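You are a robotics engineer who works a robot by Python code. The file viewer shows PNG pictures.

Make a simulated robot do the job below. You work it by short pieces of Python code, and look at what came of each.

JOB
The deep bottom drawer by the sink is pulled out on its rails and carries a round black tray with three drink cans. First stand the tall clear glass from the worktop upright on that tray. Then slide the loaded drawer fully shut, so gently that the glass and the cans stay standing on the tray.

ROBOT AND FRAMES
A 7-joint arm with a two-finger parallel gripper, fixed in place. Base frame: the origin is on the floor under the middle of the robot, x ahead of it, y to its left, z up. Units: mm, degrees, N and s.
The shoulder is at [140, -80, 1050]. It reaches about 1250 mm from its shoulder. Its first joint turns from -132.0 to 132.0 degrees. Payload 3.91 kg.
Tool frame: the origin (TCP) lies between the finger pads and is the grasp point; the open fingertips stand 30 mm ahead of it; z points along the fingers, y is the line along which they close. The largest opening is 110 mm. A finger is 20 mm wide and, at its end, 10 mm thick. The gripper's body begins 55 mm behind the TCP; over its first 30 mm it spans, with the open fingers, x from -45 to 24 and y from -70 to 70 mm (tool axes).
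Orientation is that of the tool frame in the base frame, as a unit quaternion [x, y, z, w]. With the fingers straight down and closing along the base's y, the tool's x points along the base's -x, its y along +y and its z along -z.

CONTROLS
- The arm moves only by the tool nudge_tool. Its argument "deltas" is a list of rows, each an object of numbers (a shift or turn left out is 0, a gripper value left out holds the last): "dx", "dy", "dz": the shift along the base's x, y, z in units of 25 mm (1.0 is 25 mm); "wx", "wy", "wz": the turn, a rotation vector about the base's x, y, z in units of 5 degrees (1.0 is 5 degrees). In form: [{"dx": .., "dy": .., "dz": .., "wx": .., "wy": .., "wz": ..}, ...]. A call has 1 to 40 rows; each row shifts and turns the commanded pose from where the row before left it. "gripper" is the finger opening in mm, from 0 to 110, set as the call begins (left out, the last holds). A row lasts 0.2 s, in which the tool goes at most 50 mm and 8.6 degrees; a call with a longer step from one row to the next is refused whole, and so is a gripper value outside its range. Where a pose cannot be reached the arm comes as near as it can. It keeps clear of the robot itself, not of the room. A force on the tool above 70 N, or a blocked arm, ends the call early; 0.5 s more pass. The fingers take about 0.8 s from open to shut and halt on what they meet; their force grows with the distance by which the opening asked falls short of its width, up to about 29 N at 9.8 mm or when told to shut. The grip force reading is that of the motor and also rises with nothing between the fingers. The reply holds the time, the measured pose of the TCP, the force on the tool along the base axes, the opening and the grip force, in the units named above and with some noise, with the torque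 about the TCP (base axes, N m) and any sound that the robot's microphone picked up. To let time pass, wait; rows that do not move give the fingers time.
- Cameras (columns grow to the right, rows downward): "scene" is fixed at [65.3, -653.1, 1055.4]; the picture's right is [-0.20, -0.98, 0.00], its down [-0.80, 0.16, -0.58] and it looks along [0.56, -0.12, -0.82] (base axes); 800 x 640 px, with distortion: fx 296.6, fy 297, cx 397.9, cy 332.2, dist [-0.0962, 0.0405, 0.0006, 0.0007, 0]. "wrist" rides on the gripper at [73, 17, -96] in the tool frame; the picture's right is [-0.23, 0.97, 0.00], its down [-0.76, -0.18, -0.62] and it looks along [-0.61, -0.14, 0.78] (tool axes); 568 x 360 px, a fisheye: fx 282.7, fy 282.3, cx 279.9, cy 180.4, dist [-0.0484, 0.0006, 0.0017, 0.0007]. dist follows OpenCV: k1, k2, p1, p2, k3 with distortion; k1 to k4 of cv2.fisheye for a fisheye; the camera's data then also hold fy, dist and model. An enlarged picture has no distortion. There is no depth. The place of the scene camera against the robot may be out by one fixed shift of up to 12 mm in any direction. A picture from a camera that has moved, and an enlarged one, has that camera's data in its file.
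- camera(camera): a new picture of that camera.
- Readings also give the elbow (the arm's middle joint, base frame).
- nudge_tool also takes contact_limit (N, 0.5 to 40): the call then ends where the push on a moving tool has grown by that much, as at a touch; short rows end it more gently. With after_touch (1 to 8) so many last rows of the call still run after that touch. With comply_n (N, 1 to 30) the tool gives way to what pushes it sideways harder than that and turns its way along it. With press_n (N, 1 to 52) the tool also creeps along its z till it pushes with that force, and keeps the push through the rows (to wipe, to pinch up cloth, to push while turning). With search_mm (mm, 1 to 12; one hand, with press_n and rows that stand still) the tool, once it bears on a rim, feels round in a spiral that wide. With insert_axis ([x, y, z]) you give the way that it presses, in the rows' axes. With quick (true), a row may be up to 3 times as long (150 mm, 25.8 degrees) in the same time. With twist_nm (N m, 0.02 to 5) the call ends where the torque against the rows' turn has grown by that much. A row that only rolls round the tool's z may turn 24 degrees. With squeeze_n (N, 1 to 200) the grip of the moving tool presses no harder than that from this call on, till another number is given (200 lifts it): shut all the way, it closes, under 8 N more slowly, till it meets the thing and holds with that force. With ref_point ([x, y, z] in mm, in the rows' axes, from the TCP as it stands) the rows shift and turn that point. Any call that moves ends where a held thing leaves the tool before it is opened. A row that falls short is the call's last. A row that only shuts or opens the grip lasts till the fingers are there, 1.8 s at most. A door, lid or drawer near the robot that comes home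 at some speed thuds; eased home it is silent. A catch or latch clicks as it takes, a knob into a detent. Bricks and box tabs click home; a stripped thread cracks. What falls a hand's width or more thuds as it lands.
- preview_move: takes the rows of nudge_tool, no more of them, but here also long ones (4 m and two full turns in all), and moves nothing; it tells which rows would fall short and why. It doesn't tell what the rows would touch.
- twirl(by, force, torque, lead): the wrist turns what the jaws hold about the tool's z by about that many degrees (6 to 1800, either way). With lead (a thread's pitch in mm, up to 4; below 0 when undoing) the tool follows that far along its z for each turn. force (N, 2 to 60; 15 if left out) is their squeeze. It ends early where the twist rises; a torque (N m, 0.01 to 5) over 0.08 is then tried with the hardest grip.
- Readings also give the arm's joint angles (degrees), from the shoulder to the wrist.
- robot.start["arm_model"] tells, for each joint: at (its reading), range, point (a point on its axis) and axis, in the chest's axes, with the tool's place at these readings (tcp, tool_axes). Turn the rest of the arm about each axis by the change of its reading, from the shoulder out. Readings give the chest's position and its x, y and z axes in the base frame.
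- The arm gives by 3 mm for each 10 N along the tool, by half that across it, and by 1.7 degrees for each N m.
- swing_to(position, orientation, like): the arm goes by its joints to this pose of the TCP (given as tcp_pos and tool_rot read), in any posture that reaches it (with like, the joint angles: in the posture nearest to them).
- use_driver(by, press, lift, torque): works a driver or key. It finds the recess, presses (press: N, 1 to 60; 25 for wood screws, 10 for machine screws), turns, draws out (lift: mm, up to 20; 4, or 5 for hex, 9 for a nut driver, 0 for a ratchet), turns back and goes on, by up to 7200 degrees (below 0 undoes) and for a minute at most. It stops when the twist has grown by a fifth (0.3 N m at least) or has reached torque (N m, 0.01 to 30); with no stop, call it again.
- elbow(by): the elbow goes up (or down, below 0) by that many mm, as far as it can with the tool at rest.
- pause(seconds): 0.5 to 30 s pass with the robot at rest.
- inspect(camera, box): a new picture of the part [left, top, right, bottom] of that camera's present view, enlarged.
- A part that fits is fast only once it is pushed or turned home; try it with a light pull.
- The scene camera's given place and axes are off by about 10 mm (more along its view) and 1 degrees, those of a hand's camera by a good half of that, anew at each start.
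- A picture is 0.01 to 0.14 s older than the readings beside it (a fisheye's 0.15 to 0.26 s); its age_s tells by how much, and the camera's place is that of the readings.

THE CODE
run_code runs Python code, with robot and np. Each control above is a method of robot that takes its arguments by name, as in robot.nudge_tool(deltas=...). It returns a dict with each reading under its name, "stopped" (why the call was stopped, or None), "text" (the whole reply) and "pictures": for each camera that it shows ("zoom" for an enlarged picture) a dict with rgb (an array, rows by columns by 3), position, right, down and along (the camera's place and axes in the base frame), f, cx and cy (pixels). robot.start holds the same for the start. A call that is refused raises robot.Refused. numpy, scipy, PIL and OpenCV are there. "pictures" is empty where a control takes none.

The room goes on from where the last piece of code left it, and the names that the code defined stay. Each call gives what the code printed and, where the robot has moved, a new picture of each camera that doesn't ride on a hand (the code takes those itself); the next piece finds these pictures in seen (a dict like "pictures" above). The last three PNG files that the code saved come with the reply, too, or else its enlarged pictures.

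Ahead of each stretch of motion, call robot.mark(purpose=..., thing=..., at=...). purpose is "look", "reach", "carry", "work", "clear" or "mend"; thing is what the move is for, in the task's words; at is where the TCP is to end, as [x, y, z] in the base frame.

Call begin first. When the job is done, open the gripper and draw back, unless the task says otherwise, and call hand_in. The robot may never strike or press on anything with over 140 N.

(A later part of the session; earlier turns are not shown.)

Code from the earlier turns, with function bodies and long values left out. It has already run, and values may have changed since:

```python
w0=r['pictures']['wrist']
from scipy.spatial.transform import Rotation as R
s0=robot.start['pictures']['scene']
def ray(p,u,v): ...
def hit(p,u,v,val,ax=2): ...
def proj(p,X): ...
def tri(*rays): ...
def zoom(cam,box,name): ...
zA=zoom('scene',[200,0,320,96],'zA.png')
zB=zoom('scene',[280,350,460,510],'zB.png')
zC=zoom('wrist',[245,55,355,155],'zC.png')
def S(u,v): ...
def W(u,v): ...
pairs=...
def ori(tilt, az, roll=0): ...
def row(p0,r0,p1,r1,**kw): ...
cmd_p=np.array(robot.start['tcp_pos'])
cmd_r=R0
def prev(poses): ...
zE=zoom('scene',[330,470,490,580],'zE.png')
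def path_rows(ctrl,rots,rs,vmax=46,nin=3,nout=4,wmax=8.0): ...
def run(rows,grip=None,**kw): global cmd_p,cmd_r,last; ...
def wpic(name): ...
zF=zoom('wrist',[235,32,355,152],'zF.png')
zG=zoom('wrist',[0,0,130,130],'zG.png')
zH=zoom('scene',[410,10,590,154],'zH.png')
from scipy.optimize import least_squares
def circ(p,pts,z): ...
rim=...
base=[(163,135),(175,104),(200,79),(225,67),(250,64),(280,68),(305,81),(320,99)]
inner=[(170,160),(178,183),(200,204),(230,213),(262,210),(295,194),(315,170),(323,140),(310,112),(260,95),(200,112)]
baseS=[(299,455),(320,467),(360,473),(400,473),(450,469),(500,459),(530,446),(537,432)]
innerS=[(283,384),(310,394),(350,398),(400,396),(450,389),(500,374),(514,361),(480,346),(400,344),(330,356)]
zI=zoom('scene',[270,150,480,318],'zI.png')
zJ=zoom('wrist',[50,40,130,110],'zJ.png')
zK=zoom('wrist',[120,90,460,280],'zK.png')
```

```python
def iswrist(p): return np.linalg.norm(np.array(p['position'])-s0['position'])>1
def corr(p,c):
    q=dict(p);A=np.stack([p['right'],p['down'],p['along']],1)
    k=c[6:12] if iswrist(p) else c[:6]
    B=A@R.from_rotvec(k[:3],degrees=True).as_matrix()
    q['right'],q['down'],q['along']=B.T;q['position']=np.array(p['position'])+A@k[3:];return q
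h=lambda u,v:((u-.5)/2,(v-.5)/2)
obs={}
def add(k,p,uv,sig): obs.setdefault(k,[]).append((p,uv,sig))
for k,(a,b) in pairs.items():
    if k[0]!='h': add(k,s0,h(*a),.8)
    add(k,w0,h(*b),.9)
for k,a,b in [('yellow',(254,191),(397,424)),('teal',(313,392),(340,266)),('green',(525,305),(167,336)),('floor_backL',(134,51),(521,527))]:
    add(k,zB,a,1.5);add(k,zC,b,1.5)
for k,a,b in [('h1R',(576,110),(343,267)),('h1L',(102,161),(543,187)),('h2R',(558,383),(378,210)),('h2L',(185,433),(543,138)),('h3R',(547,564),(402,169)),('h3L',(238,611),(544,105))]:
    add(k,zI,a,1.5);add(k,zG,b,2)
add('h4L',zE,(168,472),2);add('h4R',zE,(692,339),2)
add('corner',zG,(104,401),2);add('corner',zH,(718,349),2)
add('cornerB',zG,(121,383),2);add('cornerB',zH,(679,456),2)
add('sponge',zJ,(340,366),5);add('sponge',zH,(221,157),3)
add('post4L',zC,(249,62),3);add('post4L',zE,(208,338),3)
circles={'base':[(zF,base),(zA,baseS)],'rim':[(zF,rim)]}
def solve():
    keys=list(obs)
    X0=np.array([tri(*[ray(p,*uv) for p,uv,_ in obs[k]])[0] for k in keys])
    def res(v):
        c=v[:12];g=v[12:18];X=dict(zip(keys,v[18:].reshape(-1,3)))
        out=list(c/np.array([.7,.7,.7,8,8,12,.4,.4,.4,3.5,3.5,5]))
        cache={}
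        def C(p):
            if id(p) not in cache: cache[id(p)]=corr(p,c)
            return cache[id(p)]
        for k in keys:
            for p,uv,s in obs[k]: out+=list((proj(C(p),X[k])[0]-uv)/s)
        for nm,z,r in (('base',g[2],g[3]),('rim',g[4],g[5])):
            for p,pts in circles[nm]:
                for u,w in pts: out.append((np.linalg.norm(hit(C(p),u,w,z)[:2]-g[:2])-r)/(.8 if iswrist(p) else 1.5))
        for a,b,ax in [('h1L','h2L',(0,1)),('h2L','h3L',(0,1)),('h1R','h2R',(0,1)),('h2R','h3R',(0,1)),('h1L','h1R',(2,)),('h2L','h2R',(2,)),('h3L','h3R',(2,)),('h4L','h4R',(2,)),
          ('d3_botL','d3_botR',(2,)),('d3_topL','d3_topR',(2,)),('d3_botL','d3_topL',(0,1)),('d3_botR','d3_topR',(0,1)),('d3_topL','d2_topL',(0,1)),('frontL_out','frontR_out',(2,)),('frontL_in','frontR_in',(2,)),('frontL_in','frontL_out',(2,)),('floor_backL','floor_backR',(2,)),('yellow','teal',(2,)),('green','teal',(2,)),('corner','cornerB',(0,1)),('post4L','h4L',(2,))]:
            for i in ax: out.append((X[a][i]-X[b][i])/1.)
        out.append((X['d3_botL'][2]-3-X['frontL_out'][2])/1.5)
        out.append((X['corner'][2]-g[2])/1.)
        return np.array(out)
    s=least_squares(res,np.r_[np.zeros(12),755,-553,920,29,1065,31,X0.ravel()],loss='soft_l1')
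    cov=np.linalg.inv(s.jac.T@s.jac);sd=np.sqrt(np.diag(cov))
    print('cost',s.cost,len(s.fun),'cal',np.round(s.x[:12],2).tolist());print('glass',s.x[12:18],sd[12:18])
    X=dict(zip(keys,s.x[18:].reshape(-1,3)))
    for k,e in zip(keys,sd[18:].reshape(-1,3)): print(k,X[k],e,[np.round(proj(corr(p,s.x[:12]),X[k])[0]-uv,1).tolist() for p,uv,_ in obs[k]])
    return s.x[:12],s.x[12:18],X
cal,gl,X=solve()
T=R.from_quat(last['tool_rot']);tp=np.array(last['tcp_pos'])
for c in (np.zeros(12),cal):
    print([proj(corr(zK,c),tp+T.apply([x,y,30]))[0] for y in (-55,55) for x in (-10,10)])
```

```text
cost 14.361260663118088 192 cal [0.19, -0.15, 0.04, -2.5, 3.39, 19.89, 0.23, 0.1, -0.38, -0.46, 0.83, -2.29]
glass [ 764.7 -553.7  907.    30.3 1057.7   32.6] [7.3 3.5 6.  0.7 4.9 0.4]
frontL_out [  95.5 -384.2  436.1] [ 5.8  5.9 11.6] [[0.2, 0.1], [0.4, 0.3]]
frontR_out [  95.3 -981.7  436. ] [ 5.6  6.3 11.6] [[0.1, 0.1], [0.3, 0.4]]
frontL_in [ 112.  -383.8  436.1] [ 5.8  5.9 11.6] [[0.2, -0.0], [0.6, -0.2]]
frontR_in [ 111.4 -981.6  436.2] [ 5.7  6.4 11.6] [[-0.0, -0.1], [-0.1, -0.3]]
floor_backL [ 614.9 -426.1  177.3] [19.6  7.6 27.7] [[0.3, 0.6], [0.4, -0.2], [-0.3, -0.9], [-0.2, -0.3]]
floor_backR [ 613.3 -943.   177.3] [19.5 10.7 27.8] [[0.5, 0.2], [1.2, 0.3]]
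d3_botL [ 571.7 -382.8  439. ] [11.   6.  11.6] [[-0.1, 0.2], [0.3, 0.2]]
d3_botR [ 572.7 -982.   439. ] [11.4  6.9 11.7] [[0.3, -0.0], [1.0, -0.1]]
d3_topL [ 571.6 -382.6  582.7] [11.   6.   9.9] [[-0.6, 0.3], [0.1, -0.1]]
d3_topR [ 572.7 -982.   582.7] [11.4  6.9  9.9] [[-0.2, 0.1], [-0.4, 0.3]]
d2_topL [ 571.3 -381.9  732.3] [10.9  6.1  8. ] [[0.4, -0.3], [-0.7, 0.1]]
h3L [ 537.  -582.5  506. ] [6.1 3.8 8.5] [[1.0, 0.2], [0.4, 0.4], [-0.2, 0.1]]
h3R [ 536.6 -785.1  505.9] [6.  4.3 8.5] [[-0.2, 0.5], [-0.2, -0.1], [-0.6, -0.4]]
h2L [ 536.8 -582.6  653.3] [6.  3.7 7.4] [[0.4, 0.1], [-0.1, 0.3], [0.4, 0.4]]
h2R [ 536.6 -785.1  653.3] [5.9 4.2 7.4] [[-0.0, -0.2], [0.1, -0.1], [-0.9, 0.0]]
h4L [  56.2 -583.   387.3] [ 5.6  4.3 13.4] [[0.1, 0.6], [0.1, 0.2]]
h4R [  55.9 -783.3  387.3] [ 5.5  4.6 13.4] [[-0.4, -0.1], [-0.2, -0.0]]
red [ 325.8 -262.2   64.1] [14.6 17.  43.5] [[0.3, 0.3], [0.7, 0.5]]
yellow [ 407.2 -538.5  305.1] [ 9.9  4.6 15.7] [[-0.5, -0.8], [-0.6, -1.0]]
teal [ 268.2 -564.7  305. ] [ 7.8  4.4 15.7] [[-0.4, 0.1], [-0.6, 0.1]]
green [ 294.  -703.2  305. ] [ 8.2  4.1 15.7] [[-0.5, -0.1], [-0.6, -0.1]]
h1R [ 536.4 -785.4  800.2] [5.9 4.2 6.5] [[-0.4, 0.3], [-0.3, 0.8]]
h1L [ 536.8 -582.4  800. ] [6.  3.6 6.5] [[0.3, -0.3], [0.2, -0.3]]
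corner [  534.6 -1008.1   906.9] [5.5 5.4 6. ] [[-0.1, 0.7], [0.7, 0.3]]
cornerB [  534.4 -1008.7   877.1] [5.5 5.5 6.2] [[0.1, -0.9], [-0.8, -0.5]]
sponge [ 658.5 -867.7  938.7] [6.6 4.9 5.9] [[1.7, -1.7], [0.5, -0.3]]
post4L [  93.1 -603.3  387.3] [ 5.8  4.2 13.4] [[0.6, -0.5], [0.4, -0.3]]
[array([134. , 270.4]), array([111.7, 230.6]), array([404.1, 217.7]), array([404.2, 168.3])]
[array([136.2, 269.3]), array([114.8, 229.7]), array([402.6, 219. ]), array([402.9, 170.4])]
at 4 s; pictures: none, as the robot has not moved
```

```python
tgt=np.array([705,-554,1088.])
rows,pts,rr=path_rows([cmd_p,tgt],[cmd_r,ori(30,0)],[0,1],vmax=40,nin=2,nout=3)
robot.mark(purpose='reach',thing='tall clear glass',at=[765,-554,1028])
run(rows)
w2=wpic('w2.png')
zL=zoom('wrist',[220,5,370,225],'zL.png')
```

```text
clock: 6.0
tcp_pos: [707.1, -553.7, 1088.3]
tool_rot: [0.0, 0.966, -0.001, 0.257]
wrist_force: [0.0, -0.9, 0.2]
torque: [0.04, 0.0, 0.01]
grip_width: 109.9
gripper_force: 0.0
joint angles: [57.5, 22.3, 14.8, 105.9, 27.5, 33.7, -65.3]
elbow: [285.5, -281.6, 1533.5]
joints allow a turn about the tool's z of: [260.0, -180.0]
chest position: [139.8, -0.9, 1049.9]
chest axes: [[1.0, 0.0, 0.0], [0.0, 1.0, 0.0001], [0.0, -0.0001, 1.0]]
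cmd [ 705. -554. 1088.]
zL.png (568, 568, 3) {'position': array([ 596.5, -537.1, 1134.7]), 'right': array([0.2, 1. , 0.1]), 'down': array([ 0.4, -0.2,  0.9]), 'along': array([ 0.9, -0.1, -0.4]), 'f': 604.3, 'cx': 241.2, 'cy': 467.4, 'age_s': 0.162}
at 6 s; pictures: scene, w2.png, zL.png
```

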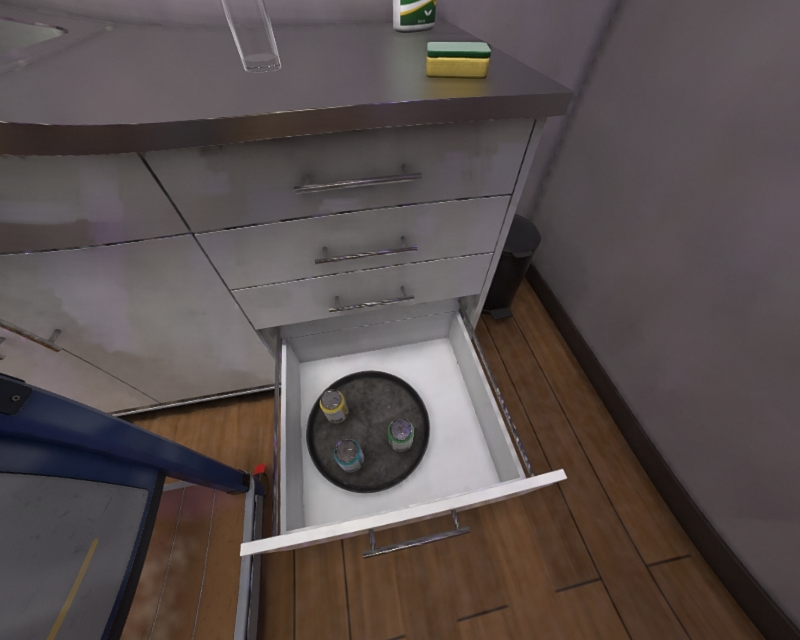

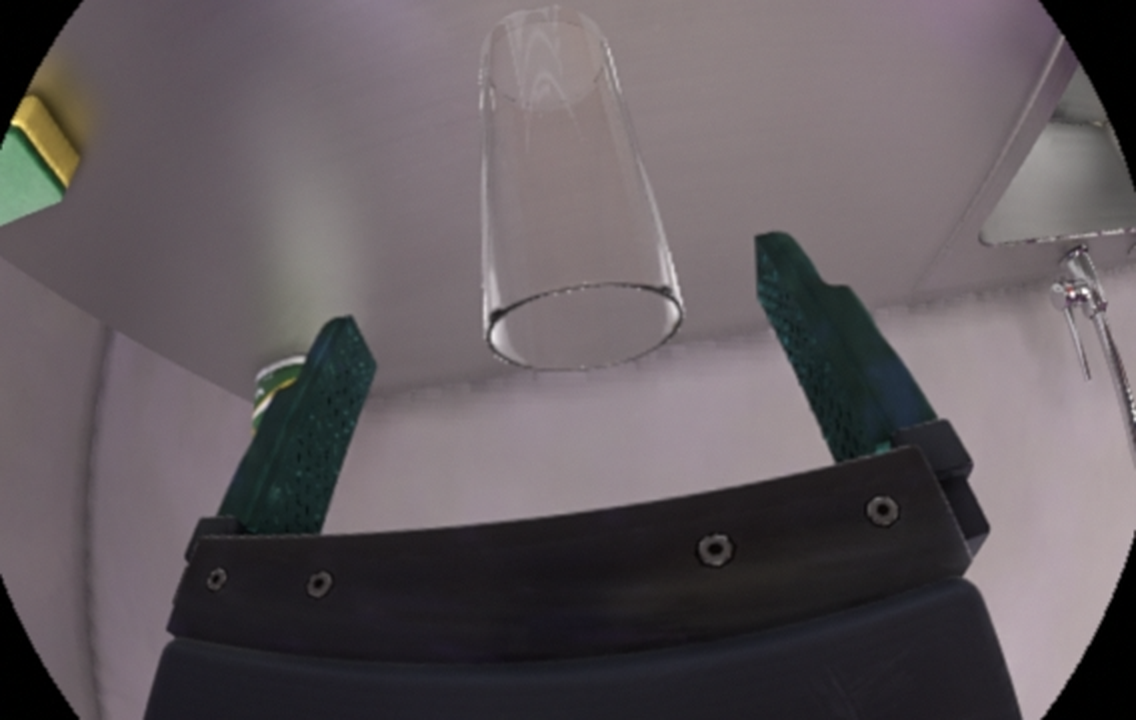

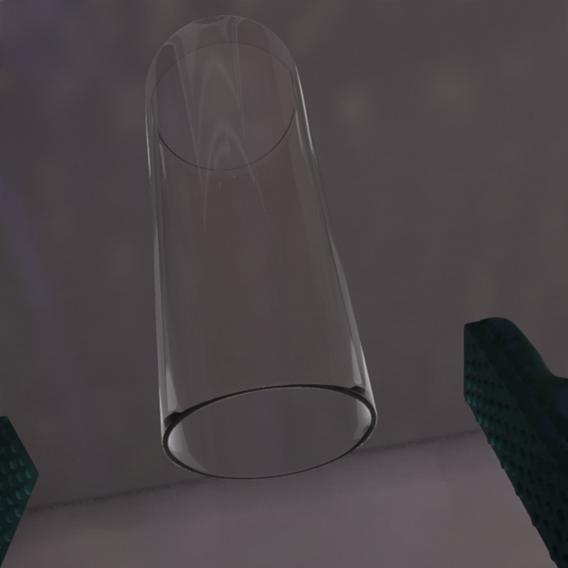

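```python
rim2=[(162,440),(172,420),(205,400),(250,389),(295,384),(340,386),(368,397),(377,416),(366,440),(330,462),(290,474),(245,479),(200,475),(172,460)]
base2=[(147,75),(160,48),(185,26),(222,15),(255,21),(280,39),(294,62)]
circles['rim'].append((zL,rim2));circles['base'].append((zL,base2))
cal,gl,X=solve()
for z in (1050,1055,1060,1065): print(z,circ(corr(zF,cal),rim,z),circ(corr(zL,cal),rim2,z),'|',circ(zF,rim,z),circ(zL,rim2,z))
for z in (895,900,905,910): print(z,circ(corr(zF,cal),base,z),circ(corr(zL,cal),base2,z))
```

```text
cost 21.11304971767217 213 cal [-0.1, -0.22, -0.06, -2.96, 6.22, 3.34, 0.6, 0.17, -0.45, -0.79, 1.46, -18.27]
glass [ 742.8 -550.8  917.6   29.9 1066.3   31.8] [6.3 3.5 4.6 0.5 4.1 0.3]
frontL_out [  80.5 -380.7  448. ] [ 4.4  5.7 10.7] [[0.2, 0.1], [0.4, 0.3]]
frontR_out [  81.5 -978.   447.9] [ 4.2  6.1 10.7] [[0.1, 0.1], [0.2, 0.4]]
frontL_in [  97.1 -380.2  448. ] [ 4.4  5.7 10.7] [[0.2, -0.0], [0.6, -0.2]]
frontR_in [  97.6 -977.8  448.1] [ 4.2  6.1 10.7] [[-0.0, -0.1], [-0.1, -0.3]]
floor_backL [ 599.1 -421.1  185.8] [17.1  7.1 26.2] [[0.3, 0.7], [0.4, -0.1], [-0.1, -0.6], [-0.1, -0.1]]
floor_backR [ 598.3 -938.3  185.8] [17.3 10.4 26.2] [[0.5, 0.2], [1.2, 0.5]]
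d3_botL [ 555.1 -379.6  450.9] [ 8.2  5.8 10.7] [[0.0, 0.1], [0.3, 0.4]]
d3_botR [ 556.5 -975.9  450.9] [ 8.5  6.4 10.8] [[0.3, 0.0], [1.1, 0.1]]
d3_topL [ 555.1 -379.5  594.5] [8.1 5.8 9.1] [[-0.6, 0.3], [0.0, -0.0]]
d3_topR [ 556.5 -975.9  594.5] [8.5 6.4 9.1] [[-0.1, 0.2], [-0.4, 0.4]]
d2_topL [ 554.9 -379.   743.8] [8.1 5.9 7.2] [[0.2, -0.2], [-0.7, 0.0]]
h3L [ 517.7 -579.1  521.4] [6.1 3.7 7.1] [[0.8, 0.3], [0.7, 0.5], [0.4, 0.9]]
h3R [ 517.7 -779.3  521.3] [6.  4.1 7.1] [[-0.2, 0.6], [-0.1, -0.1], [-0.0, 0.2]]
h2L [ 517.9 -579.3  667.6] [6.  3.7 6.2] [[0.2, 0.1], [-0.0, 0.3], [0.9, 0.4]]
h2R [ 518.  -779.4  667.4] [5.9 4.1 6.2] [[0.0, -0.2], [0.1, -0.2], [-0.8, -0.0]]
h4L [  41.3 -579.5  399.3] [ 4.3  4.1 12.4] [[0.1, 0.5], [0.1, 0.2]]
h4R [  41.5 -779.9  399.3] [ 4.2  4.4 12.5] [[-0.4, -0.1], [-0.2, -0.0]]
red [ 309.2 -257.2   73.6] [13.1 17.1 43.6] [[0.3, 0.3], [0.7, 0.6]]
yellow [ 392.2 -534.1  314.6] [ 7.7  4.4 14.8] [[-0.4, -0.7], [-0.5, -0.9]]
teal [ 253.3 -560.6  314.6] [ 5.8  4.2 14.8] [[-0.4, 0.0], [-0.5, 0.0]]
green [ 279.3 -699.3  314.6] [ 6.1  4.  14.8] [[-0.5, 0.0], [-0.6, 0.0]]
h1R [ 518.1 -779.6  812.9] [5.8 4.1 5.3] [[-0.5, 0.1], [-0.9, 0.1]]
h1L [ 518.2 -579.2  812.8] [6.  3.6 5.3] [[0.2, -0.3], [0.4, -1.2]]
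corner [  518.2 -1000.3   917.6] [5.6 5.1 4.7] [[-0.5, 1.3], [0.5, 0.5]]
cornerB [  517.9 -1000.9   888.1] [5.6 5.1 5. ] [[-0.1, -0.3], [-0.9, -0.4]]
sponge [ 640.  -860.9  948.7] [6.5 4.5 4.7] [[0.8, -0.8], [0.3, -0.1]]
post4L [  78.4 -599.8  399.3] [ 4.3  4.  12.4] [[0.5, -0.5], [0.3, -0.3]]
1050 [ 768.6 -551.8   34.7    0.9] [ 777.4 -554.    38.5    0.6] | [ 779.5 -554.4   34.2    0.9] [ 781.5 -555.2   36.3    0.5]
1055 [ 760.7 -551.5   33.9    0.9] [ 766.8 -553.    36.4    0.6] | [ 771.3 -554.1   33.4    0.8] [ 770.6 -554.1   34.2    0.5]
1060 [ 752.7 -551.3   33.     0.9] [ 756.2 -552.    34.4    0.6] | [ 763.1 -553.8   32.5    0.8] [ 759.7 -553.    32.     0.5]
1065 [ 744.7 -551.    32.2    0.8] [ 745.6 -551.    32.3    0.5] | [ 755.  -553.5   31.6    0.8] [ 748.8 -552.    29.9    0.4]
895 [ 763.1 -551.5   31.7    0.2] [ 758.7 -552.5   32.9    0.1]
900 [ 758.7 -551.4   31.3    0.2] [ 755.1 -552.1   32.3    0.1]
905 [ 754.2 -551.2   30.8    0.2] [ 751.5 -551.8   31.6    0.1]
910 [ 749.7 -551.1   30.4    0.2] [ 747.9 -551.4   31.     0. ]
at 6 s; pictures: none, as the robot has not moved
```

```python
T1=T;tp1=tp.copy()
fing=[(zK,tp1+T1.apply([0,55,30]),(401,207)),(zK,tp1+T1.apply([0,-55,30]),(123,264))]
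def vkey(p): return tuple(np.round(np.array(p['position'])/15).astype(int)) if iswrist(p) else None
def corr2(p,c,pv=None):
    q=corr(p,c[:12]);k=1+c[13 if iswrist(p) else 12]/100
    q['f']=p['f']*k
    if 'fy' in p:q['fy']=p['fy']*k
    if pv is not None:
        Rm=R.from_rotvec(pv[:3],degrees=True)
        for n in('right','down','along'):q[n]=Rm.apply(q[n])
        q['position']=q['position']+pv[3:]
    return q
eqs=[('h1L','h2L',(0,1)),('h2L','h3L',(0,1)),('h1R','h2R',(0,1)),('h2R','h3R',(0,1)),('h1L','h1R',(2,)),('h2L','h2R',(2,)),('h3L','h3R',(2,)),('h4L','h4R',(2,)),
          ('d3_botL','d3_botR',(2,)),('d3_topL','d3_topR',(2,)),('d3_botL','d3_topL',(0,1)),('d3_botR','d3_topR',(0,1)),('d3_topL','d2_topL',(0,1)),('frontL_out','frontR_out',(2,)),('frontL_in','frontR_in',(2,)),('frontL_in','frontL_out',(2,)),('floor_backL','floor_backR',(2,)),('yellow','teal',(2,)),('green','teal',(2,)),('corner','cornerB',(0,1)),('post4L','h4L',(2,))]
extra=lambda g,X:[]
def solve2(show=True):
    keys=list(obs)
    views=[]
    def vi(p):
        if not iswrist(p): return None
        for i,q in enumerate(views):
            if np.linalg.norm(q-p['position'])<6: return i
        views.append(np.array(p['position']));return len(views)-1
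    for k in keys:
        for p,_,_ in obs[k]: vi(p)
    for k in circles:
        for p,_ in circles[k]: vi(p)
    nv=len(views);o=20+6*nv
    X0=np.array([tri(*[ray(p,*uv) for p,uv,_ in obs[k]])[0] for k in keys])
    def res(v):
        c=v[:14];g=v[14:20];pv=v[20:o].reshape(-1,6);X=dict(zip(keys,v[o:].reshape(-1,3)))
        out=list(c/np.array([.6,.6,.6,7,7,11,.4,.4,.4,3.5,3.5,5,.5,.5]))+list((pv/np.array([.15,.15,.15,1.2,1.2,1.2])).ravel())
        cache={}
        def C(p):
            if id(p) not in cache:
                i=vi(p);cache[id(p)]=corr2(p,c,None if i is None else pv[i])
            return cache[id(p)]
        for k in keys:
            for p,uv,s in obs[k]: out+=list((proj(C(p),X[k])[0]-uv)/s)
        for nm,z,r in (('base',g[2],g[3]),('rim',g[4],g[5])):
            for p,pts in circles[nm]:
                for u,w in pts: out.append((np.linalg.norm(hit(C(p),u,w,z)[:2]-g[:2])-r)/(1. if iswrist(p) else 1.5))
        for p,P,uv in fing: out+=list((proj(corr2(p,c),P)[0]-uv)/3)
        for a,b,ax in eqs:
            for i in ax: out.append((X[a][i]-X[b][i])/1.)
        out.append((X['d3_botL'][2]-3-X['frontL_out'][2])/1.5)
        out.append((X['corner'][2]-g[2])/1.)
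        out.append((np.linalg.norm(X['h4L']-X['h4R'])-np.linalg.norm(X['h2L']-X['h2R']))/.5)
        return np.array(out+extra(g,X))
    s=least_squares(res,np.r_[np.zeros(14),755,-553,920,29,1065,31,np.zeros(6*nv),X0.ravel()],x_scale='jac')
    cov=np.linalg.inv(s.jac.T@s.jac);sd=np.sqrt(np.diag(cov))
    print('cost',s.cost,len(s.fun),'cal',np.round(s.x[:14],2).tolist());print('glass',s.x[14:20],sd[14:20]);print(np.round(s.x[20:o],2).reshape(-1,6).tolist())
    X=dict(zip(keys,s.x[o:].reshape(-1,3)))
    if show:
        for k,e in zip(keys,sd[o:].reshape(-1,3)): print(k,X[k],e)
    return s.x[:14],s.x[14:20],X
cal,gl,X=solve2()
```

```text
cost 20.129204000184075 238 cal [0.12, -0.17, 0.04, -4.37, 5.45, 19.35, 0.21, 0.11, -0.34, 0.3, -3.68, -1.81, 0.09, -0.28]
glass [ 758.7 -552.   906.1   30.1 1055.7   32.4] [2.9 1.3 2.5 0.6 1.8 0.3]
[[0.02, -0.03, 0.05, 0.29, 0.07, 0.26], [-0.06, 0.09, -0.01, -0.85, 0.15, 0.39], [0.0, -0.05, -0.01, 0.53, -0.34, -0.38]]
frontL_out [  93.6 -379.5  429.7] [3.7 4.2 8.5]
frontR_out [  93.6 -981.9  429.7] [4.  5.1 8.6]
frontL_in [ 110.3 -379.1  429.8] [3.7 4.2 8.6]
frontR_in [ 109.8 -981.7  429.8] [4.  5.2 8.6]
floor_backL [ 619.1 -420.9  166. ] [16.3  5.9 24.7]
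floor_backR [ 617.1 -943.9  166. ] [16.2  8.9 24.7]
d3_botL [ 573.8 -378.1  432.6] [7.9 3.9 8.6]
d3_botR [ 574.6 -982.1  432.6] [8.3 5.2 8.6]
d3_topL [ 573.7 -377.9  577.3] [7.8 3.9 7.1]
d3_topR [ 574.6 -982.   577.3] [8.3 5.2 7.1]
d2_topL [ 573.5 -377.3  728.4] [7.8 3.9 5.3]
h3L [ 533.1 -580.4  506.7] [2.7 1.7 4.3]
h3R [ 532.7 -782.   506.6] [2.8 2.1 4.4]
h2L [ 533.1 -580.4  653.4] [2.6 1.6 3.5]
h2R [ 532.7 -782.   653.4] [2.7 2.  3.5]
h4L [  54.  -580.1  381.7] [3.6 2.4 6.1]
h4R [  53.8 -781.7  381.7] [3.7 2.7 6.1]
red [ 326.  -255.8   53.2] [11.4 13.7 36.2]
yellow [ 407.9 -534.9  297.6] [ 6.7  2.5 11.9]
teal [ 267.8 -561.4  297.5] [ 5.1  2.4 11.9]
green [ 293.8 -701.   297.5] [ 5.4  2.4 11.9]
h1R [ 532.6 -782.3  799.7] [2.6 1.9 2.9]
h1L [ 533.2 -580.3  799.6] [2.5 1.5 2.9]
corner [  531.1 -1004.1   905.8] [2.7 3.1 2.5]
cornerB [  530.9 -1004.7   876.1] [2.7 3.1 2.7]
sponge [ 654.  -864.1  937.4] [3.3 2.6 2.6]
post4L [  91.3 -600.5  381.7] [3.6 2.4 6.2]
at 6 s; pictures: none, as the robot has not moved
```

```python
tgt=np.array([758.5,-552,1027.])
rows,pts,rr=path_rows([cmd_p,[740,-552,1058],tgt],[cmd_r,cmd_r],[0,1],vmax=25,nin=1,nout=3)
robot.mark(purpose='reach',thing='tall clear glass',at=tgt.tolist())
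run(rows)
if last['stopped'] is None and np.linalg.norm(last['wrist_force'])<4:
    run([{'dx':0}],grip=0,squeeze_n=20)
w3=wpic('w3.png')
```

```text
clock: 7.6
tcp_pos: [758.9, -552.4, 1029.3]
tool_rot: [0.0, 0.966, -0.001, 0.257]
wrist_force: [-0.3, 0.2, 0.4]
torque: [-0.01, 0.02, 0.02]
grip_width: 109.9
gripper_force: 0.0
joint angles: [53.7, 29.2, 14.7, 103.1, 26.7, 28.4, -63.6]
elbow: [328.4, -318.1, 1501.9]
joints allow a turn about the tool's z of: [260.0, -180.0]
chest position: [139.9, -0.9, 1049.9]
chest axes: [[1.0, 0.0, -0.0001], [0.0, 1.0, 0.0001], [0.0001, -0.0001, 1.0]]
cmd [ 758.5 -552.  1027. ]
clock: 10.0
tcp_pos: [759.3, -552.4, 1029.3]
tool_rot: [0.0, 0.966, -0.001, 0.257]
wrist_force: [0.5, 1.3, 1.3]
mean force: [-0.06, 0.5, 0.4]
torque: [0.0, 0.01, -0.01]
grip_width: 62.1
gripper_force: 17.2
joint angles: [53.7, 29.2, 14.7, 103.1, 26.8, 28.4, -63.6]
elbow: [328.4, -318.1, 1501.9]
joints allow a turn about the tool's z of: [260.0, -180.0]
chest position: [139.8, -0.9, 1049.9]
chest axes: [[1.0, 0.0, 0.0], [0.0, 1.0, 0.0001], [0.0, -0.0001, 1.0]]
cmd [ 758.5 -552.  1027. ]
at 10 s; pictures: scene, w3.png
```

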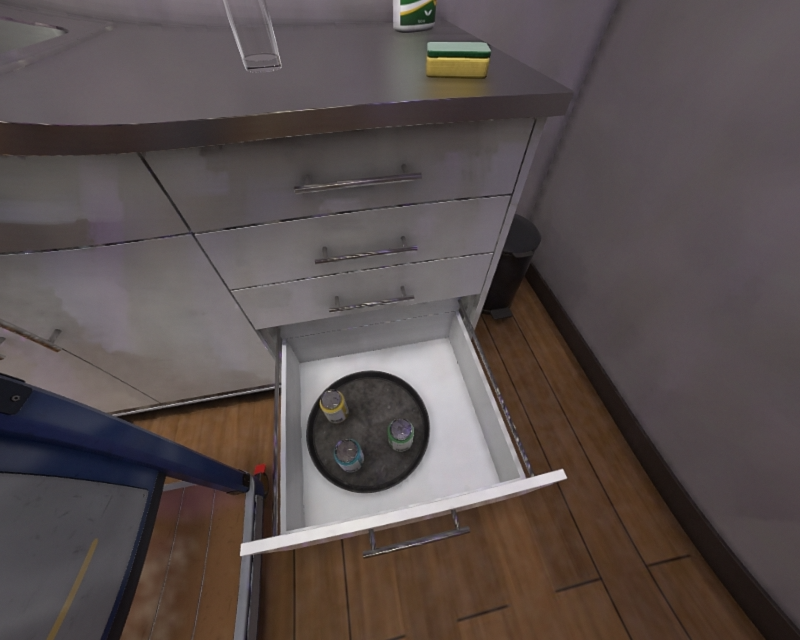

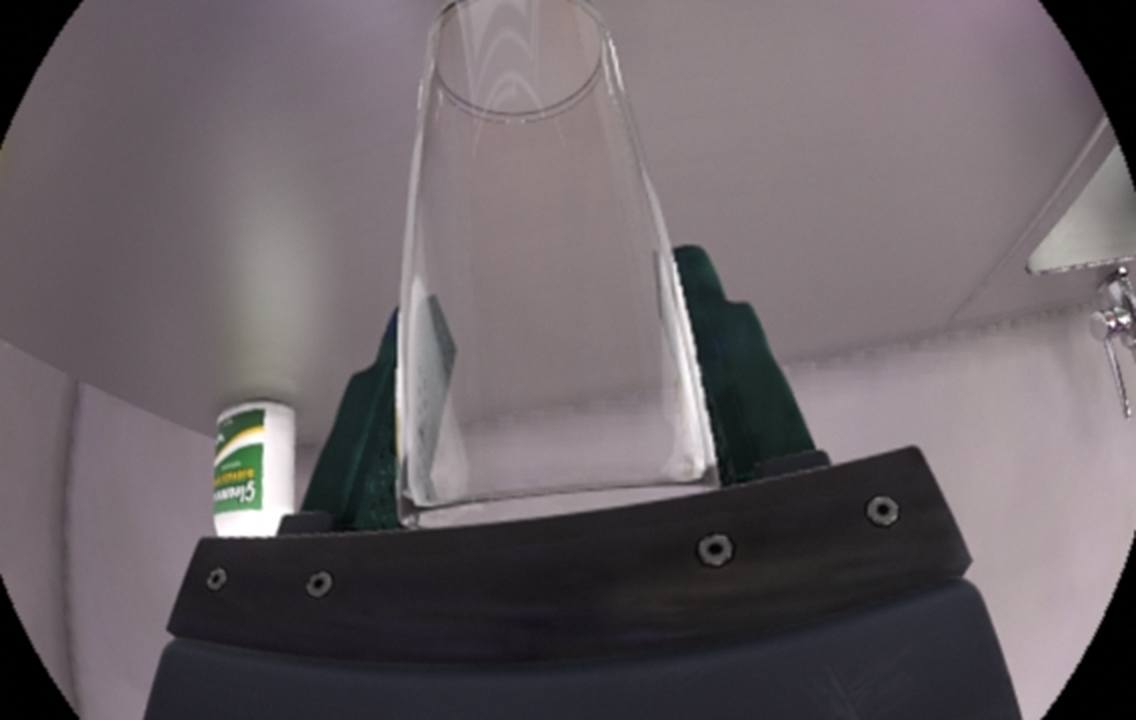

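```python
am=robot.start['arm_model'];CH=np.array(robot.start['chest position'])
def fk(q):
    Rm=np.eye(3);t=np.zeros(3);P=[];A=[]
    for i in range(7):
        a=np.array(am['axis'][i]);a=a/np.linalg.norm(a);p=np.array(am['point'][i])
        P.append(Rm@p+t+CH);A.append(Rm@a)
        Ri=R.from_rotvec(a*np.radians(q[i]-am['at'][i])).as_matrix()
        t=t+Rm@(p-Ri@p);Rm=Rm@Ri
    return Rm@np.array(am['tcp'])+t+CH,R.from_matrix(Rm@np.array(am['tool_axes']).T),np.array(P),np.array(A)
def sim(q,pts,rr,every=3):
    q=np.array(q,float)
    for n in range(len(pts)):
        for _ in range(25):
            p,r,P,A=fk(q);J=np.r_[np.cross(A,p-P).T/300,A.T]
            e=np.r_[(pts[n]-p)/300,(rr[n]*r.inv()).as_rotvec()]
            q+=np.degrees(.4*J.T@np.linalg.solve(J@J.T+1e-4*np.eye(6),e))
        if n%every==0 or n==len(pts)-1: print(n,pts[n],q,'elbow',P[3],'wrist',P[5])
    return q
print(fk(last['joint angles'])[0])
cB=corr2(zB,cal)
inner_t=[(180,340),(200,245),(300,135),(410,105),(520,135),(590,210),(613,300),(590,410),(520,495),(400,540),(290,520),(210,440)]
outer_t=[(155,340),(175,235),(290,108),(410,79),(530,111),(608,190),(636,300),(610,420),(530,517),(390,563),(270,535),(185,450)]
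print('tray inner',circ(cB,inner_t,182),'outer',circ(cB,outer_t,200))
for k,top in (('yellow',[(214,192),(254,153),(295,188),(254,230)]),('teal',[(268,393),(315,347),(358,390),(311,439)]),('green',[(483,305),(525,263),(567,306),(525,349)])): print(k,circ(cB,top,297))
spot=np.array([400,-660.])
print([np.linalg.norm(X[k][:2]-spot) for k in('yellow','teal','green')])
def bez(P,n=200):
    t=np.linspace(0,1,n)[:,None,None];Q=np.repeat(np.array(P,float)[None],n,0)
    while Q.shape[1]>1: Q=Q[:,:-1]*(1-t)+Q[:,1:]*t
    return Q[:,0]
P=np.r_[bez([cmd_p,[758.5,-552,1095],[720,-560,1115],[620,-585,1115]]),bez([[620,-585,1115],[450,-628,1115],[400,-655,1090],[400,-658,860]])[1:],bez([[400,-658,860],[400,-660,700],[400,-660,370]])[1:]]
rows,pts,rr=path_rows(P,[cmd_r,cmd_r,ori(30,-15),ori(30,-15)],[0,.04,.85,1],vmax=44,nin=4,nout=5)
print(len(rows),robot.preview_move(deltas=rows)['text'])
qq=sim(last['joint angles'],pts,rr,2)
```

```text
[ 758.7 -553.2 1028.2]
tray inner [ 351.7 -617.6  161.2    0.6] outer [ 351.7 -618.3  176.5    0.7]
yellow [ 407.7 -535.5   27.9    0.2]
teal [ 267.9 -561.6   27.5    0.3]
green [ 293.8 -701.4   27.4    0.2]
[np.float64(125.30081073289827), np.float64(164.95434148289564), np.float64(113.85643645851518)]
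30 every row is in reach
0 [ 758.5 -552.  1027. ] [ 53.9  29.2  15.  103.3  27.1  28.1 -64. ] elbow [ 326.7 -317.8 1501. ] wrist [ 656.  -551.9 1204.5]
2 [ 756.8 -552.4 1049.2] [ 53.6  27.7  14.4 102.7  26.5  30.2 -62.8] elbow [ 320.4 -307.3 1508.9] wrist [ 654.3 -552.2 1226.8]
4 [ 725.9 -559.3 1097. ] [ 55.6  23.2  13.8 103.3  26.5  34.5 -62.7] elbow [ 291.4 -283.2 1530.2] wrist [ 623.4 -558.1 1274.6]
6 [ 643.4 -579.2 1114.6] [ 62.7  18.3  14.1 108.4  30.   36.8 -69.5] elbow [ 246.  -263.  1550.1] wrist [ 541.  -575.3 1292.1]
8 [ 558.9 -601.2 1113.3] [ 70.   15.2  13.5 112.9  33.7  38.7 -78.1] elbow [ 212.5 -249.9 1560.5] wrist [ 456.6 -594.6 1290.8]
10 [ 477.3 -625.7 1095.7] [ 76.7  14.5  12.  116.2  37.   40.1 -87.3] elbow [ 189.7 -251.9 1562.6] wrist [ 375.2 -616.5 1273.3]
12 [ 421.6 -646.3 1034.5] [ 82.   18.6  11.6 119.2  41.5  36.5 -97.5] elbow [ 178.4 -291.3 1548.7] wrist [ 319.8 -634.5 1212.1]
14 [ 403.6 -655.1  949.8] [  85.7   26.    14.1  121.4   47.9   28.9 -107.4] elbow [ 171.1 -354.7 1517.5] wrist [ 302.1 -640.7 1127.4]
16 [ 400.  -658.   862.6] [  90.4   35.1   19.4  122.1   55.3   19.8 -117.9] elbow [ 152.  -426.3 1468.4] wrist [ 298.9 -641.  1040.1]
18 [ 400.  -658.8  775.2] [  97.9   46.7   28.3  121.2   61.4    8.6 -129. ] elbow [ 103.2 -500.2 1392.4] wrist [ 299.4 -639.3  952.7]
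20 [ 400.  -659.4  687.8] [ 106.3   61.3   38.   118.7   59.6   -4.3 -135.5] elbow [  28.2 -559.9 1279.2] wrist [ 299.9 -637.3  865.3]
22 [ 400.  -659.7  600.4] [ 110.3   74.4   41.5  114.6   52.5  -12.4 -136.3] elbow [ -16.  -588.  1163.6] wrist [ 300.5 -635.   777.9]
24 [ 400.  -659.9  513. ] [ 111.5   85.1   41.6  108.8   46.4  -15.9 -137. ] elbow [ -31.6 -595.5 1063.4] wrist [ 301.  -633.3  690.5]
26 [ 400.  -660.   433.6] [ 111.2   93.1   40.3  102.1   42.5  -15.7 -138.3] elbow [ -28.4 -592.8  986.6] wrist [ 301.  -633.4  611.1]
28 [ 400.  -660.   385.9] [ 110.7   97.7   39.5   97.4   40.7  -14.7 -139.2] elbow [ -21.9 -587.8  943.9] wrist [ 301.  -633.4  563.4]
30 [ 400. -660.  370.] [ 110.5   99.1   39.2   95.8   40.2  -14.3 -139.5] elbow [ -19.  -585.6  930.2] wrist [ 301.  -633.4  547.5]
at 10 s; pictures: scene
```

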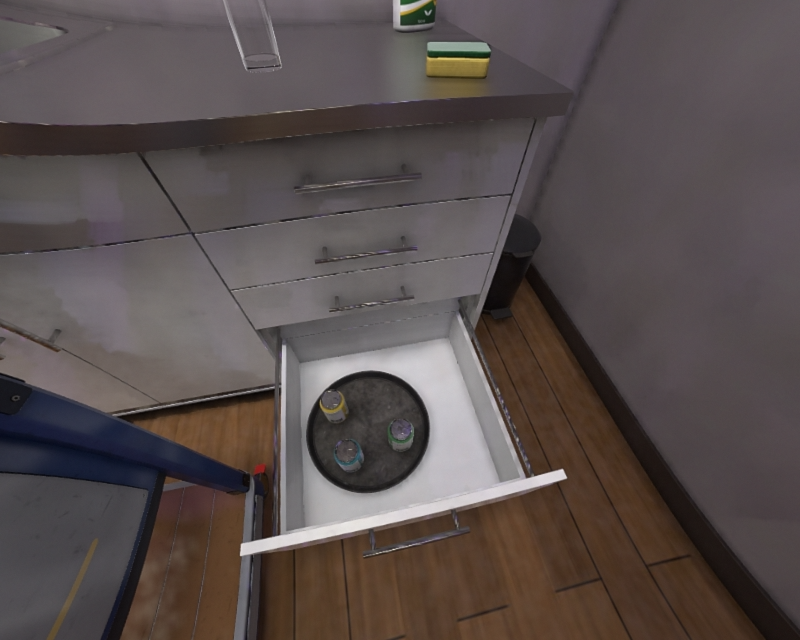

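```python
P=np.r_[bez([cmd_p,[758.5,-552,1095],[720,-560,1115],[620,-585,1115]]),bez([[620,-585,1115],[450,-628,1115],[403,-655,1090],[403,-658,860]])[1:],bez([[403,-658,860],[403,-660,700],[403,-660,365]])[1:]]
rows,pts,rr=path_rows(P,[cmd_r,cmd_r,ori(30,-8),ori(30,-8)],[0,.04,.85,1],vmax=40,nin=4,nout=5)
print(len(rows))
robot.mark(purpose='carry',thing='tall clear glass',at=[403,-660,305])
run(rows)
w4=wpic('w4.png')
zM=zoom('scene',[280,350,460,510],'zM.png')
```

```text
33
clock: 17.2
tcp_pos: [403.2, -661.7, 364.4]
tool_rot: [0.066, 0.964, -0.017, 0.258]
wrist_force: [0.7, -0.3, -2.7]
torque: [0.0, -0.02, 0.01]
grip_width: 62.1
gripper_force: 17.7
joint angles: [105.6, 96.2, 34.4, 93.5, 44.0, -6.8, -143.7]
elbow: [19.8, -600.6, 957.0]
joints allow a turn about the tool's z of: [360.0, -220.0]
chest position: [139.8, -1.0, 1049.9]
chest axes: [[1.0, 0.0, -0.0001], [0.0, 1.0, 0.0002], [0.0001, -0.0002, 1.0]]
cmd [ 403. -660.  365.]
zM.png (640, 800, 3) {'position': array([  65.3, -653.1, 1055.4]), 'right': array([-0.2, -1. ,  0. ]), 'down': array([-0.8,  0.2, -0.6]), 'along': array([ 0.6, -0.1, -0.8]), 'f': 1134.8, 'cx': 512.7, 'cy': -68.2, 'age_s': 0.077}
at 17 s; pictures: scene, w4.png, zM.png
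```

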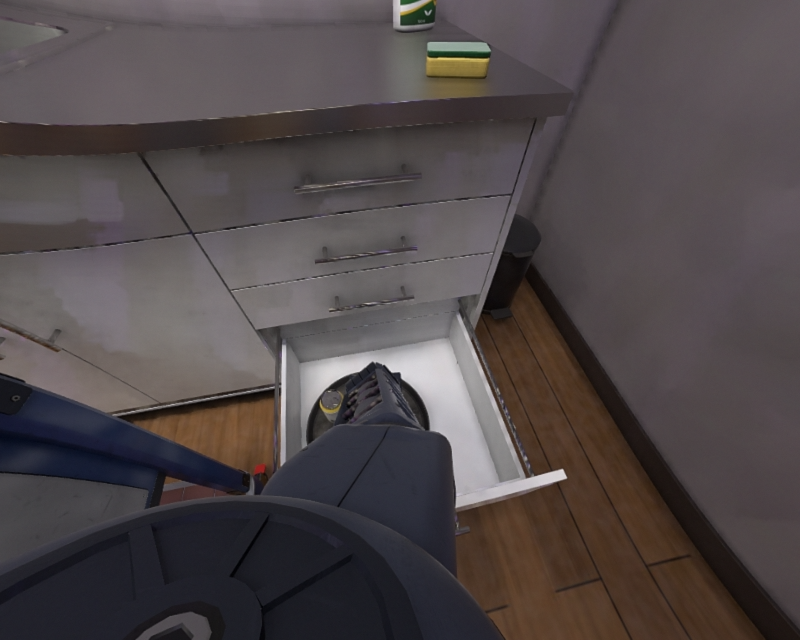

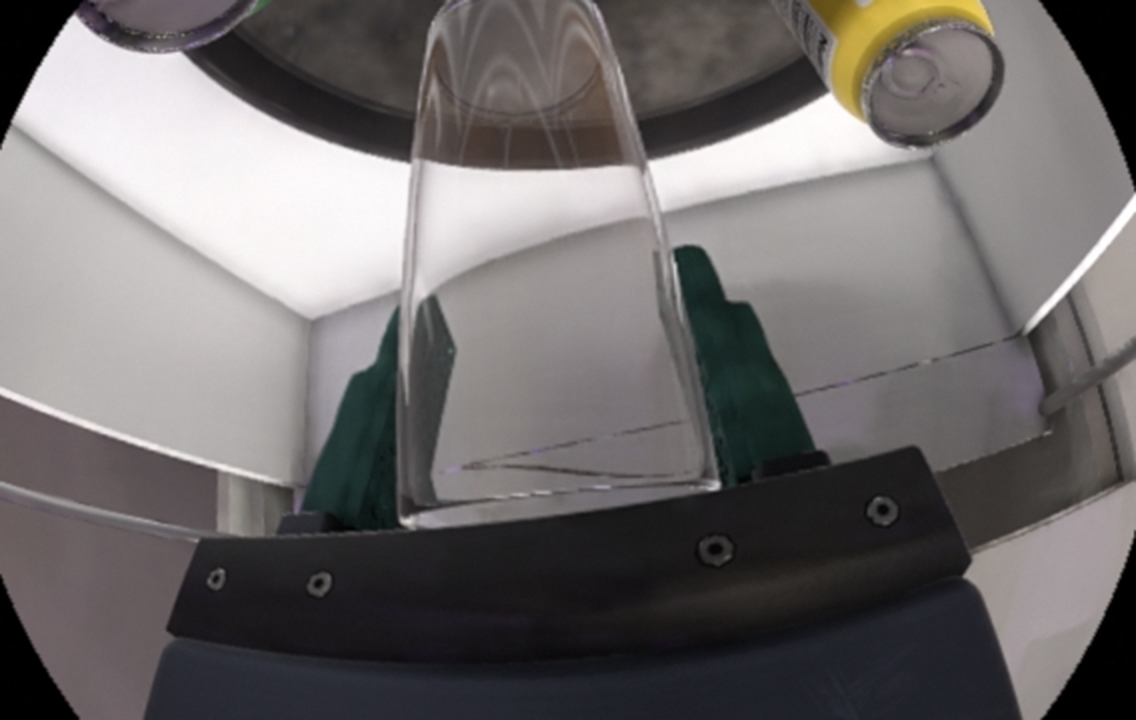

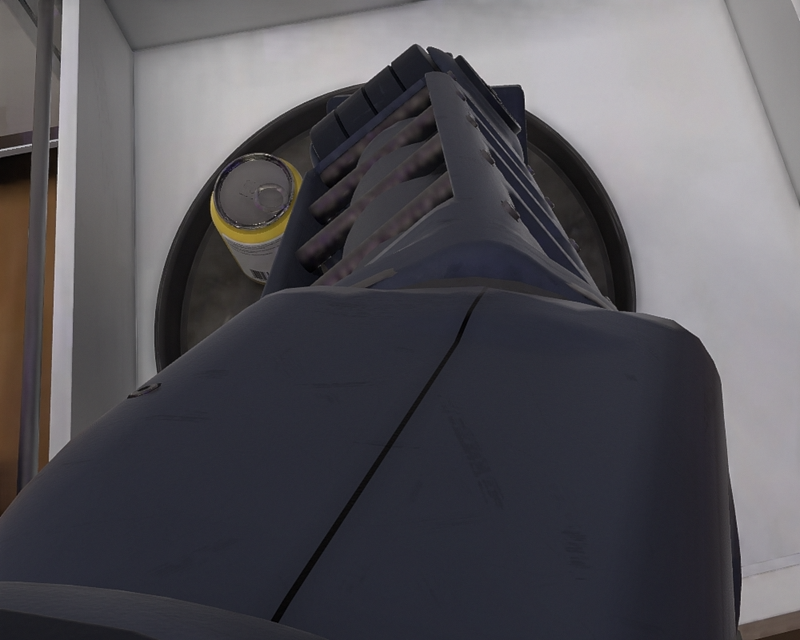

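```python
add('yellow',w4,h(934,85),1.0);add('floor_backL',w4,h(933,156),.8);add('floor_backR',w4,h(311,320),.8)
cal,gl,X=solve2()
c4=corr2(w4,cal);cB=corr2(zB,cal)
to=[h(*a) for a in [(190,58),(250,107),(320,138),(400,160),(660,156),(740,131),(820,97)]]
ti=[h(*a) for a in [(240,38),(290,74),(350,103),(410,118),(640,120),(700,105),(760,82),(800,58)]]
for z in (170,180,190,200): print(z,'inner',circ(c4,ti,z),circ(cB,inner_t,z),'outer',circ(c4,to,z+15),circ(cB,outer_t,z+15))
```

```text
cost 21.003877543176547 250 cal [0.17, -0.23, -0.02, -3.64, 4.48, 20.25, 0.15, 0.09, -0.36, 0.32, -3.83, -2.24, 0.05, -0.11]
glass [ 758.5 -552.2  906.8   30.  1056.    32.4] [2.8 1.3 2.1 0.6 1.6 0.3]
[[0.01, -0.05, 0.07, 0.35, 0.08, 0.29], [0.0, -0.01, -0.02, -0.17, 0.19, -0.04], [-0.05, 0.11, 0.0, -0.81, 0.08, 0.3], [0.01, -0.05, -0.02, 0.57, -0.45, -0.28]]
frontL_out [  94.7 -381.   431.1] [2.8 3.7 6.8]
frontR_out [  95.4 -982.   431. ] [2.9 4.5 6.8]
frontL_in [ 111.3 -380.5  431.2] [2.9 3.7 6.8]
frontR_in [ 111.6 -981.8  431.2] [2.9 4.5 6.9]
floor_backL [ 609.1 -425.   183.8] [3.5 2.4 3.2]
floor_backR [ 608.1 -938.6  183.8] [3.8 3.3 3.2]
d3_botL [ 574.  -378.8  434. ] [6.4 3.5 6.9]
d3_botR [ 575.7 -981.9  434. ] [6.6 4.3 6.9]
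d3_topL [ 573.9 -378.6  578.4] [6.4 3.5 5.7]
d3_topR [ 575.7 -981.8  578.4] [6.6 4.3 5.7]
d2_topL [ 573.6 -378.   729.2] [6.4 3.5 4.3]
h3L [ 533.4 -580.8  508.2] [2.6 1.6 3.3]
h3R [ 533.2 -782.   508.1] [2.7 1.9 3.3]
h2L [ 533.3 -580.8  654.6] [2.5 1.5 2.8]
h2R [ 533.2 -782.   654.5] [2.6 1.8 2.8]
h4L [  55.4 -581.1  382.8] [2.6 2.2 5.1]
h4R [  55.5 -782.4  382.8] [2.6 2.5 5.1]
red [ 324.9 -259.7   62.1] [ 9.6 12.1 30.9]
yellow [ 409.5 -535.8  298.2] [3.1 2.1 2.9]
teal [ 269.1 -562.2  298.2] [2.8 2.1 3.1]
green [ 295.3 -701.7  298.2] [2.9 1.9 3.2]
h1R [ 533.  -782.3  800.6] [2.5 1.8 2.4]
h1L [ 533.4 -580.7  800.4] [2.4 1.4 2.4]
corner [  531.2 -1003.2   906.5] [2.7 2.6 2.1]
cornerB [  531.  -1003.8   877. ] [2.7 2.6 2.3]
sponge [ 654.  -863.7  938.1] [3.3 2.4 2.2]
post4L [  92.7 -601.4  382.8] [2.6 2.2 5.2]
170 inner [ 355.  -618.   176.3    0.6] [ 357.3 -617.6  163.5    0.6] outer [ 355.3 -618.3  194.8    1.1] [ 358.4 -618.2  179.7    0.7]
180 inner [ 352.4 -618.5  168.9    0.6] [ 354.1 -618.   161.6    0.6] outer [ 352.5 -618.8  186.1    1. ] [ 355.  -618.6  177.6    0.7]
190 inner [ 349.7 -618.9  161.5    0.6] [ 350.8 -618.4  159.7    0.6] outer [ 349.6 -619.2  177.4    1. ] [ 351.7 -618.9  175.5    0.7]
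200 inner [ 347.1 -619.3  154.1    0.6] [ 347.5 -618.8  157.9    0.6] outer [ 346.8 -619.7  168.7    0.9] [ 348.3 -619.3  173.4    0.7]
at 17 s; pictures: none, as the robot has not moved
```

```python
steps=[5]*8+[3.5,2.5]+[1.2]*14
robot.mark(purpose='carry',thing='tall clear glass',at=[403,-660,312])
run([{'dz':-s/25} for s in steps],contact_limit=2.5)
w5=wpic('w5.png')
```

```text
clock: 22.0
tcp_pos: [405.0, -660.4, 308.0]
tool_rot: [0.065, 0.964, -0.017, 0.257]
wrist_force: [-0.7, -0.7, -2.9]
torque: [0.0, 0.05, -0.02]
grip_width: 62.1
gripper_force: 17.2
joint angles: [104.2, 101.4, 33.3, 87.0, 41.0, -5.0, -142.5]
elbow: [33.0, -590.0, 905.2]
joints allow a turn about the tool's z of: [360.0, -210.0]
chest position: [139.8, -1.0, 1049.9]
chest axes: [[1.0, 0.0, 0.0], [0.0, 1.0, 0.0002], [0.0, -0.0002, 1.0]]
stopped in row 22: the force on the tool changed by as much as was asked; the commanded pose now lies on the row's line, as far along as the tool got
cmd [ 405.  -660.4  308. ]
at 22 s; pictures: scene, w5.png
```

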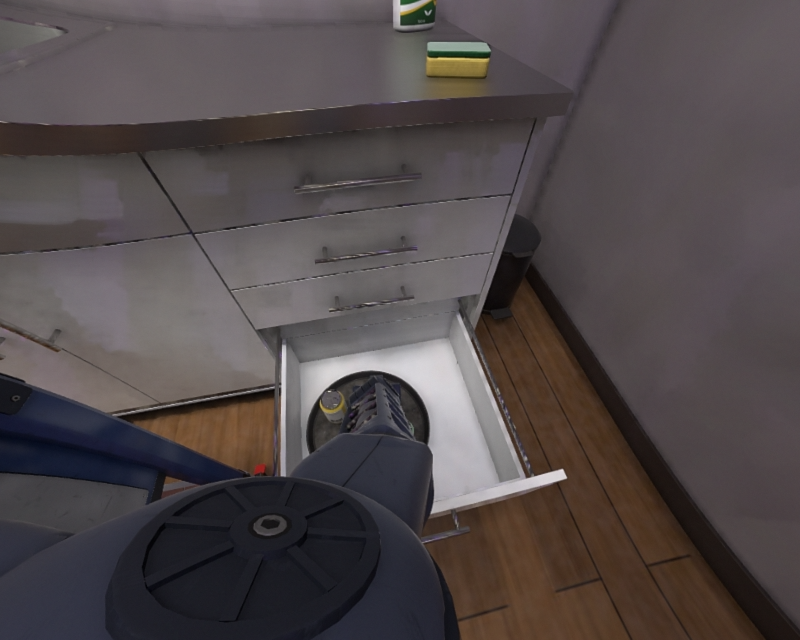

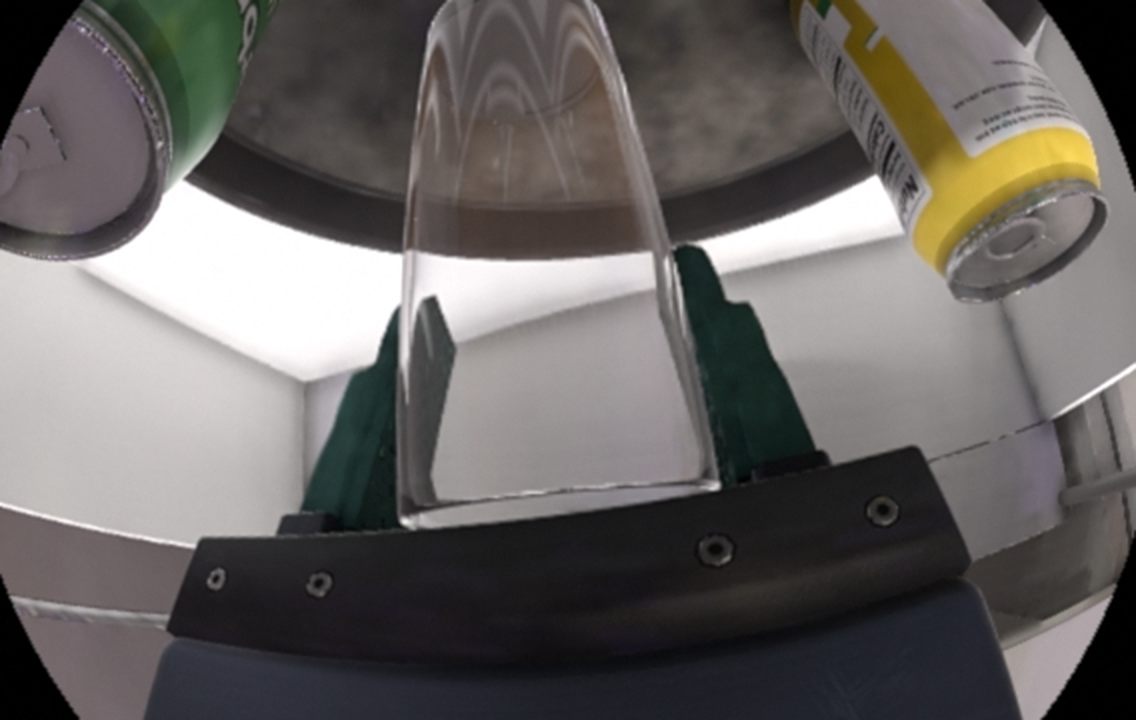

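```python
cmd_p=np.array([403,-660,308.]);cmd_r=ori(30,-8)
run([{'dz':-1.2/25},{'dz':0},{'dz':0}])
f=last.get('mean force',last['wrist_force'])
if f[2]>-1.0:
    robot.mark(purpose='clear',thing='tall clear glass',at=[340,-652,430])
    run([{'dz':0}],grip=96)
w6=wpic('w6.png')
```

```text
clock: 22.7
tcp_pos: [403.4, -660.2, 308.1]
tool_rot: [0.065, 0.964, -0.017, 0.257]
wrist_force: [0.5, 0.3, 1.4]
mean force: [0.78, 0.48, 0.74]
torque: [-0.04, -0.04, 0.0]
grip_width: 62.1
gripper_force: 17.3
joint angles: [104.2, 101.4, 33.2, 86.9, 40.9, -4.8, -142.5]
elbow: [34.8, -592.1, 906.7]
joints allow a turn about the tool's z of: [360.0, -210.0]
chest position: [139.8, -0.9, 1049.9]
chest axes: [[1.0, 0.0, 0.0], [0.0, 1.0, 0.0001], [0.0, -0.0001, 1.0]]
cmd [ 403.  -660.   306.8]
clock: 23.5
tcp_pos: [402.0, -661.6, 306.5]
tool_rot: [0.065, 0.964, -0.017, 0.257]
wrist_force: [-0.2, -0.2, 0.3]
mean force: [0.29, 0.65, 1.02]
torque: [0.01, 0.01, 0.02]
grip_width: 96.3
gripper_force: 0.0
joint angles: [104.2, 101.5, 33.2, 86.8, 40.9, -4.7, -142.5]
elbow: [33.0, -592.7, 901.7]
joints allow a turn about the tool's z of: [360.0, -210.0]
chest position: [139.8, -0.9, 1049.9]
chest axes: [[1.0, 0.0, 0.0], [0.0, 1.0, 0.0001], [0.0, -0.0001, 1.0]]
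cmd [ 403.  -660.   306.8]
at 24 s; pictures: scene, w6.png
```

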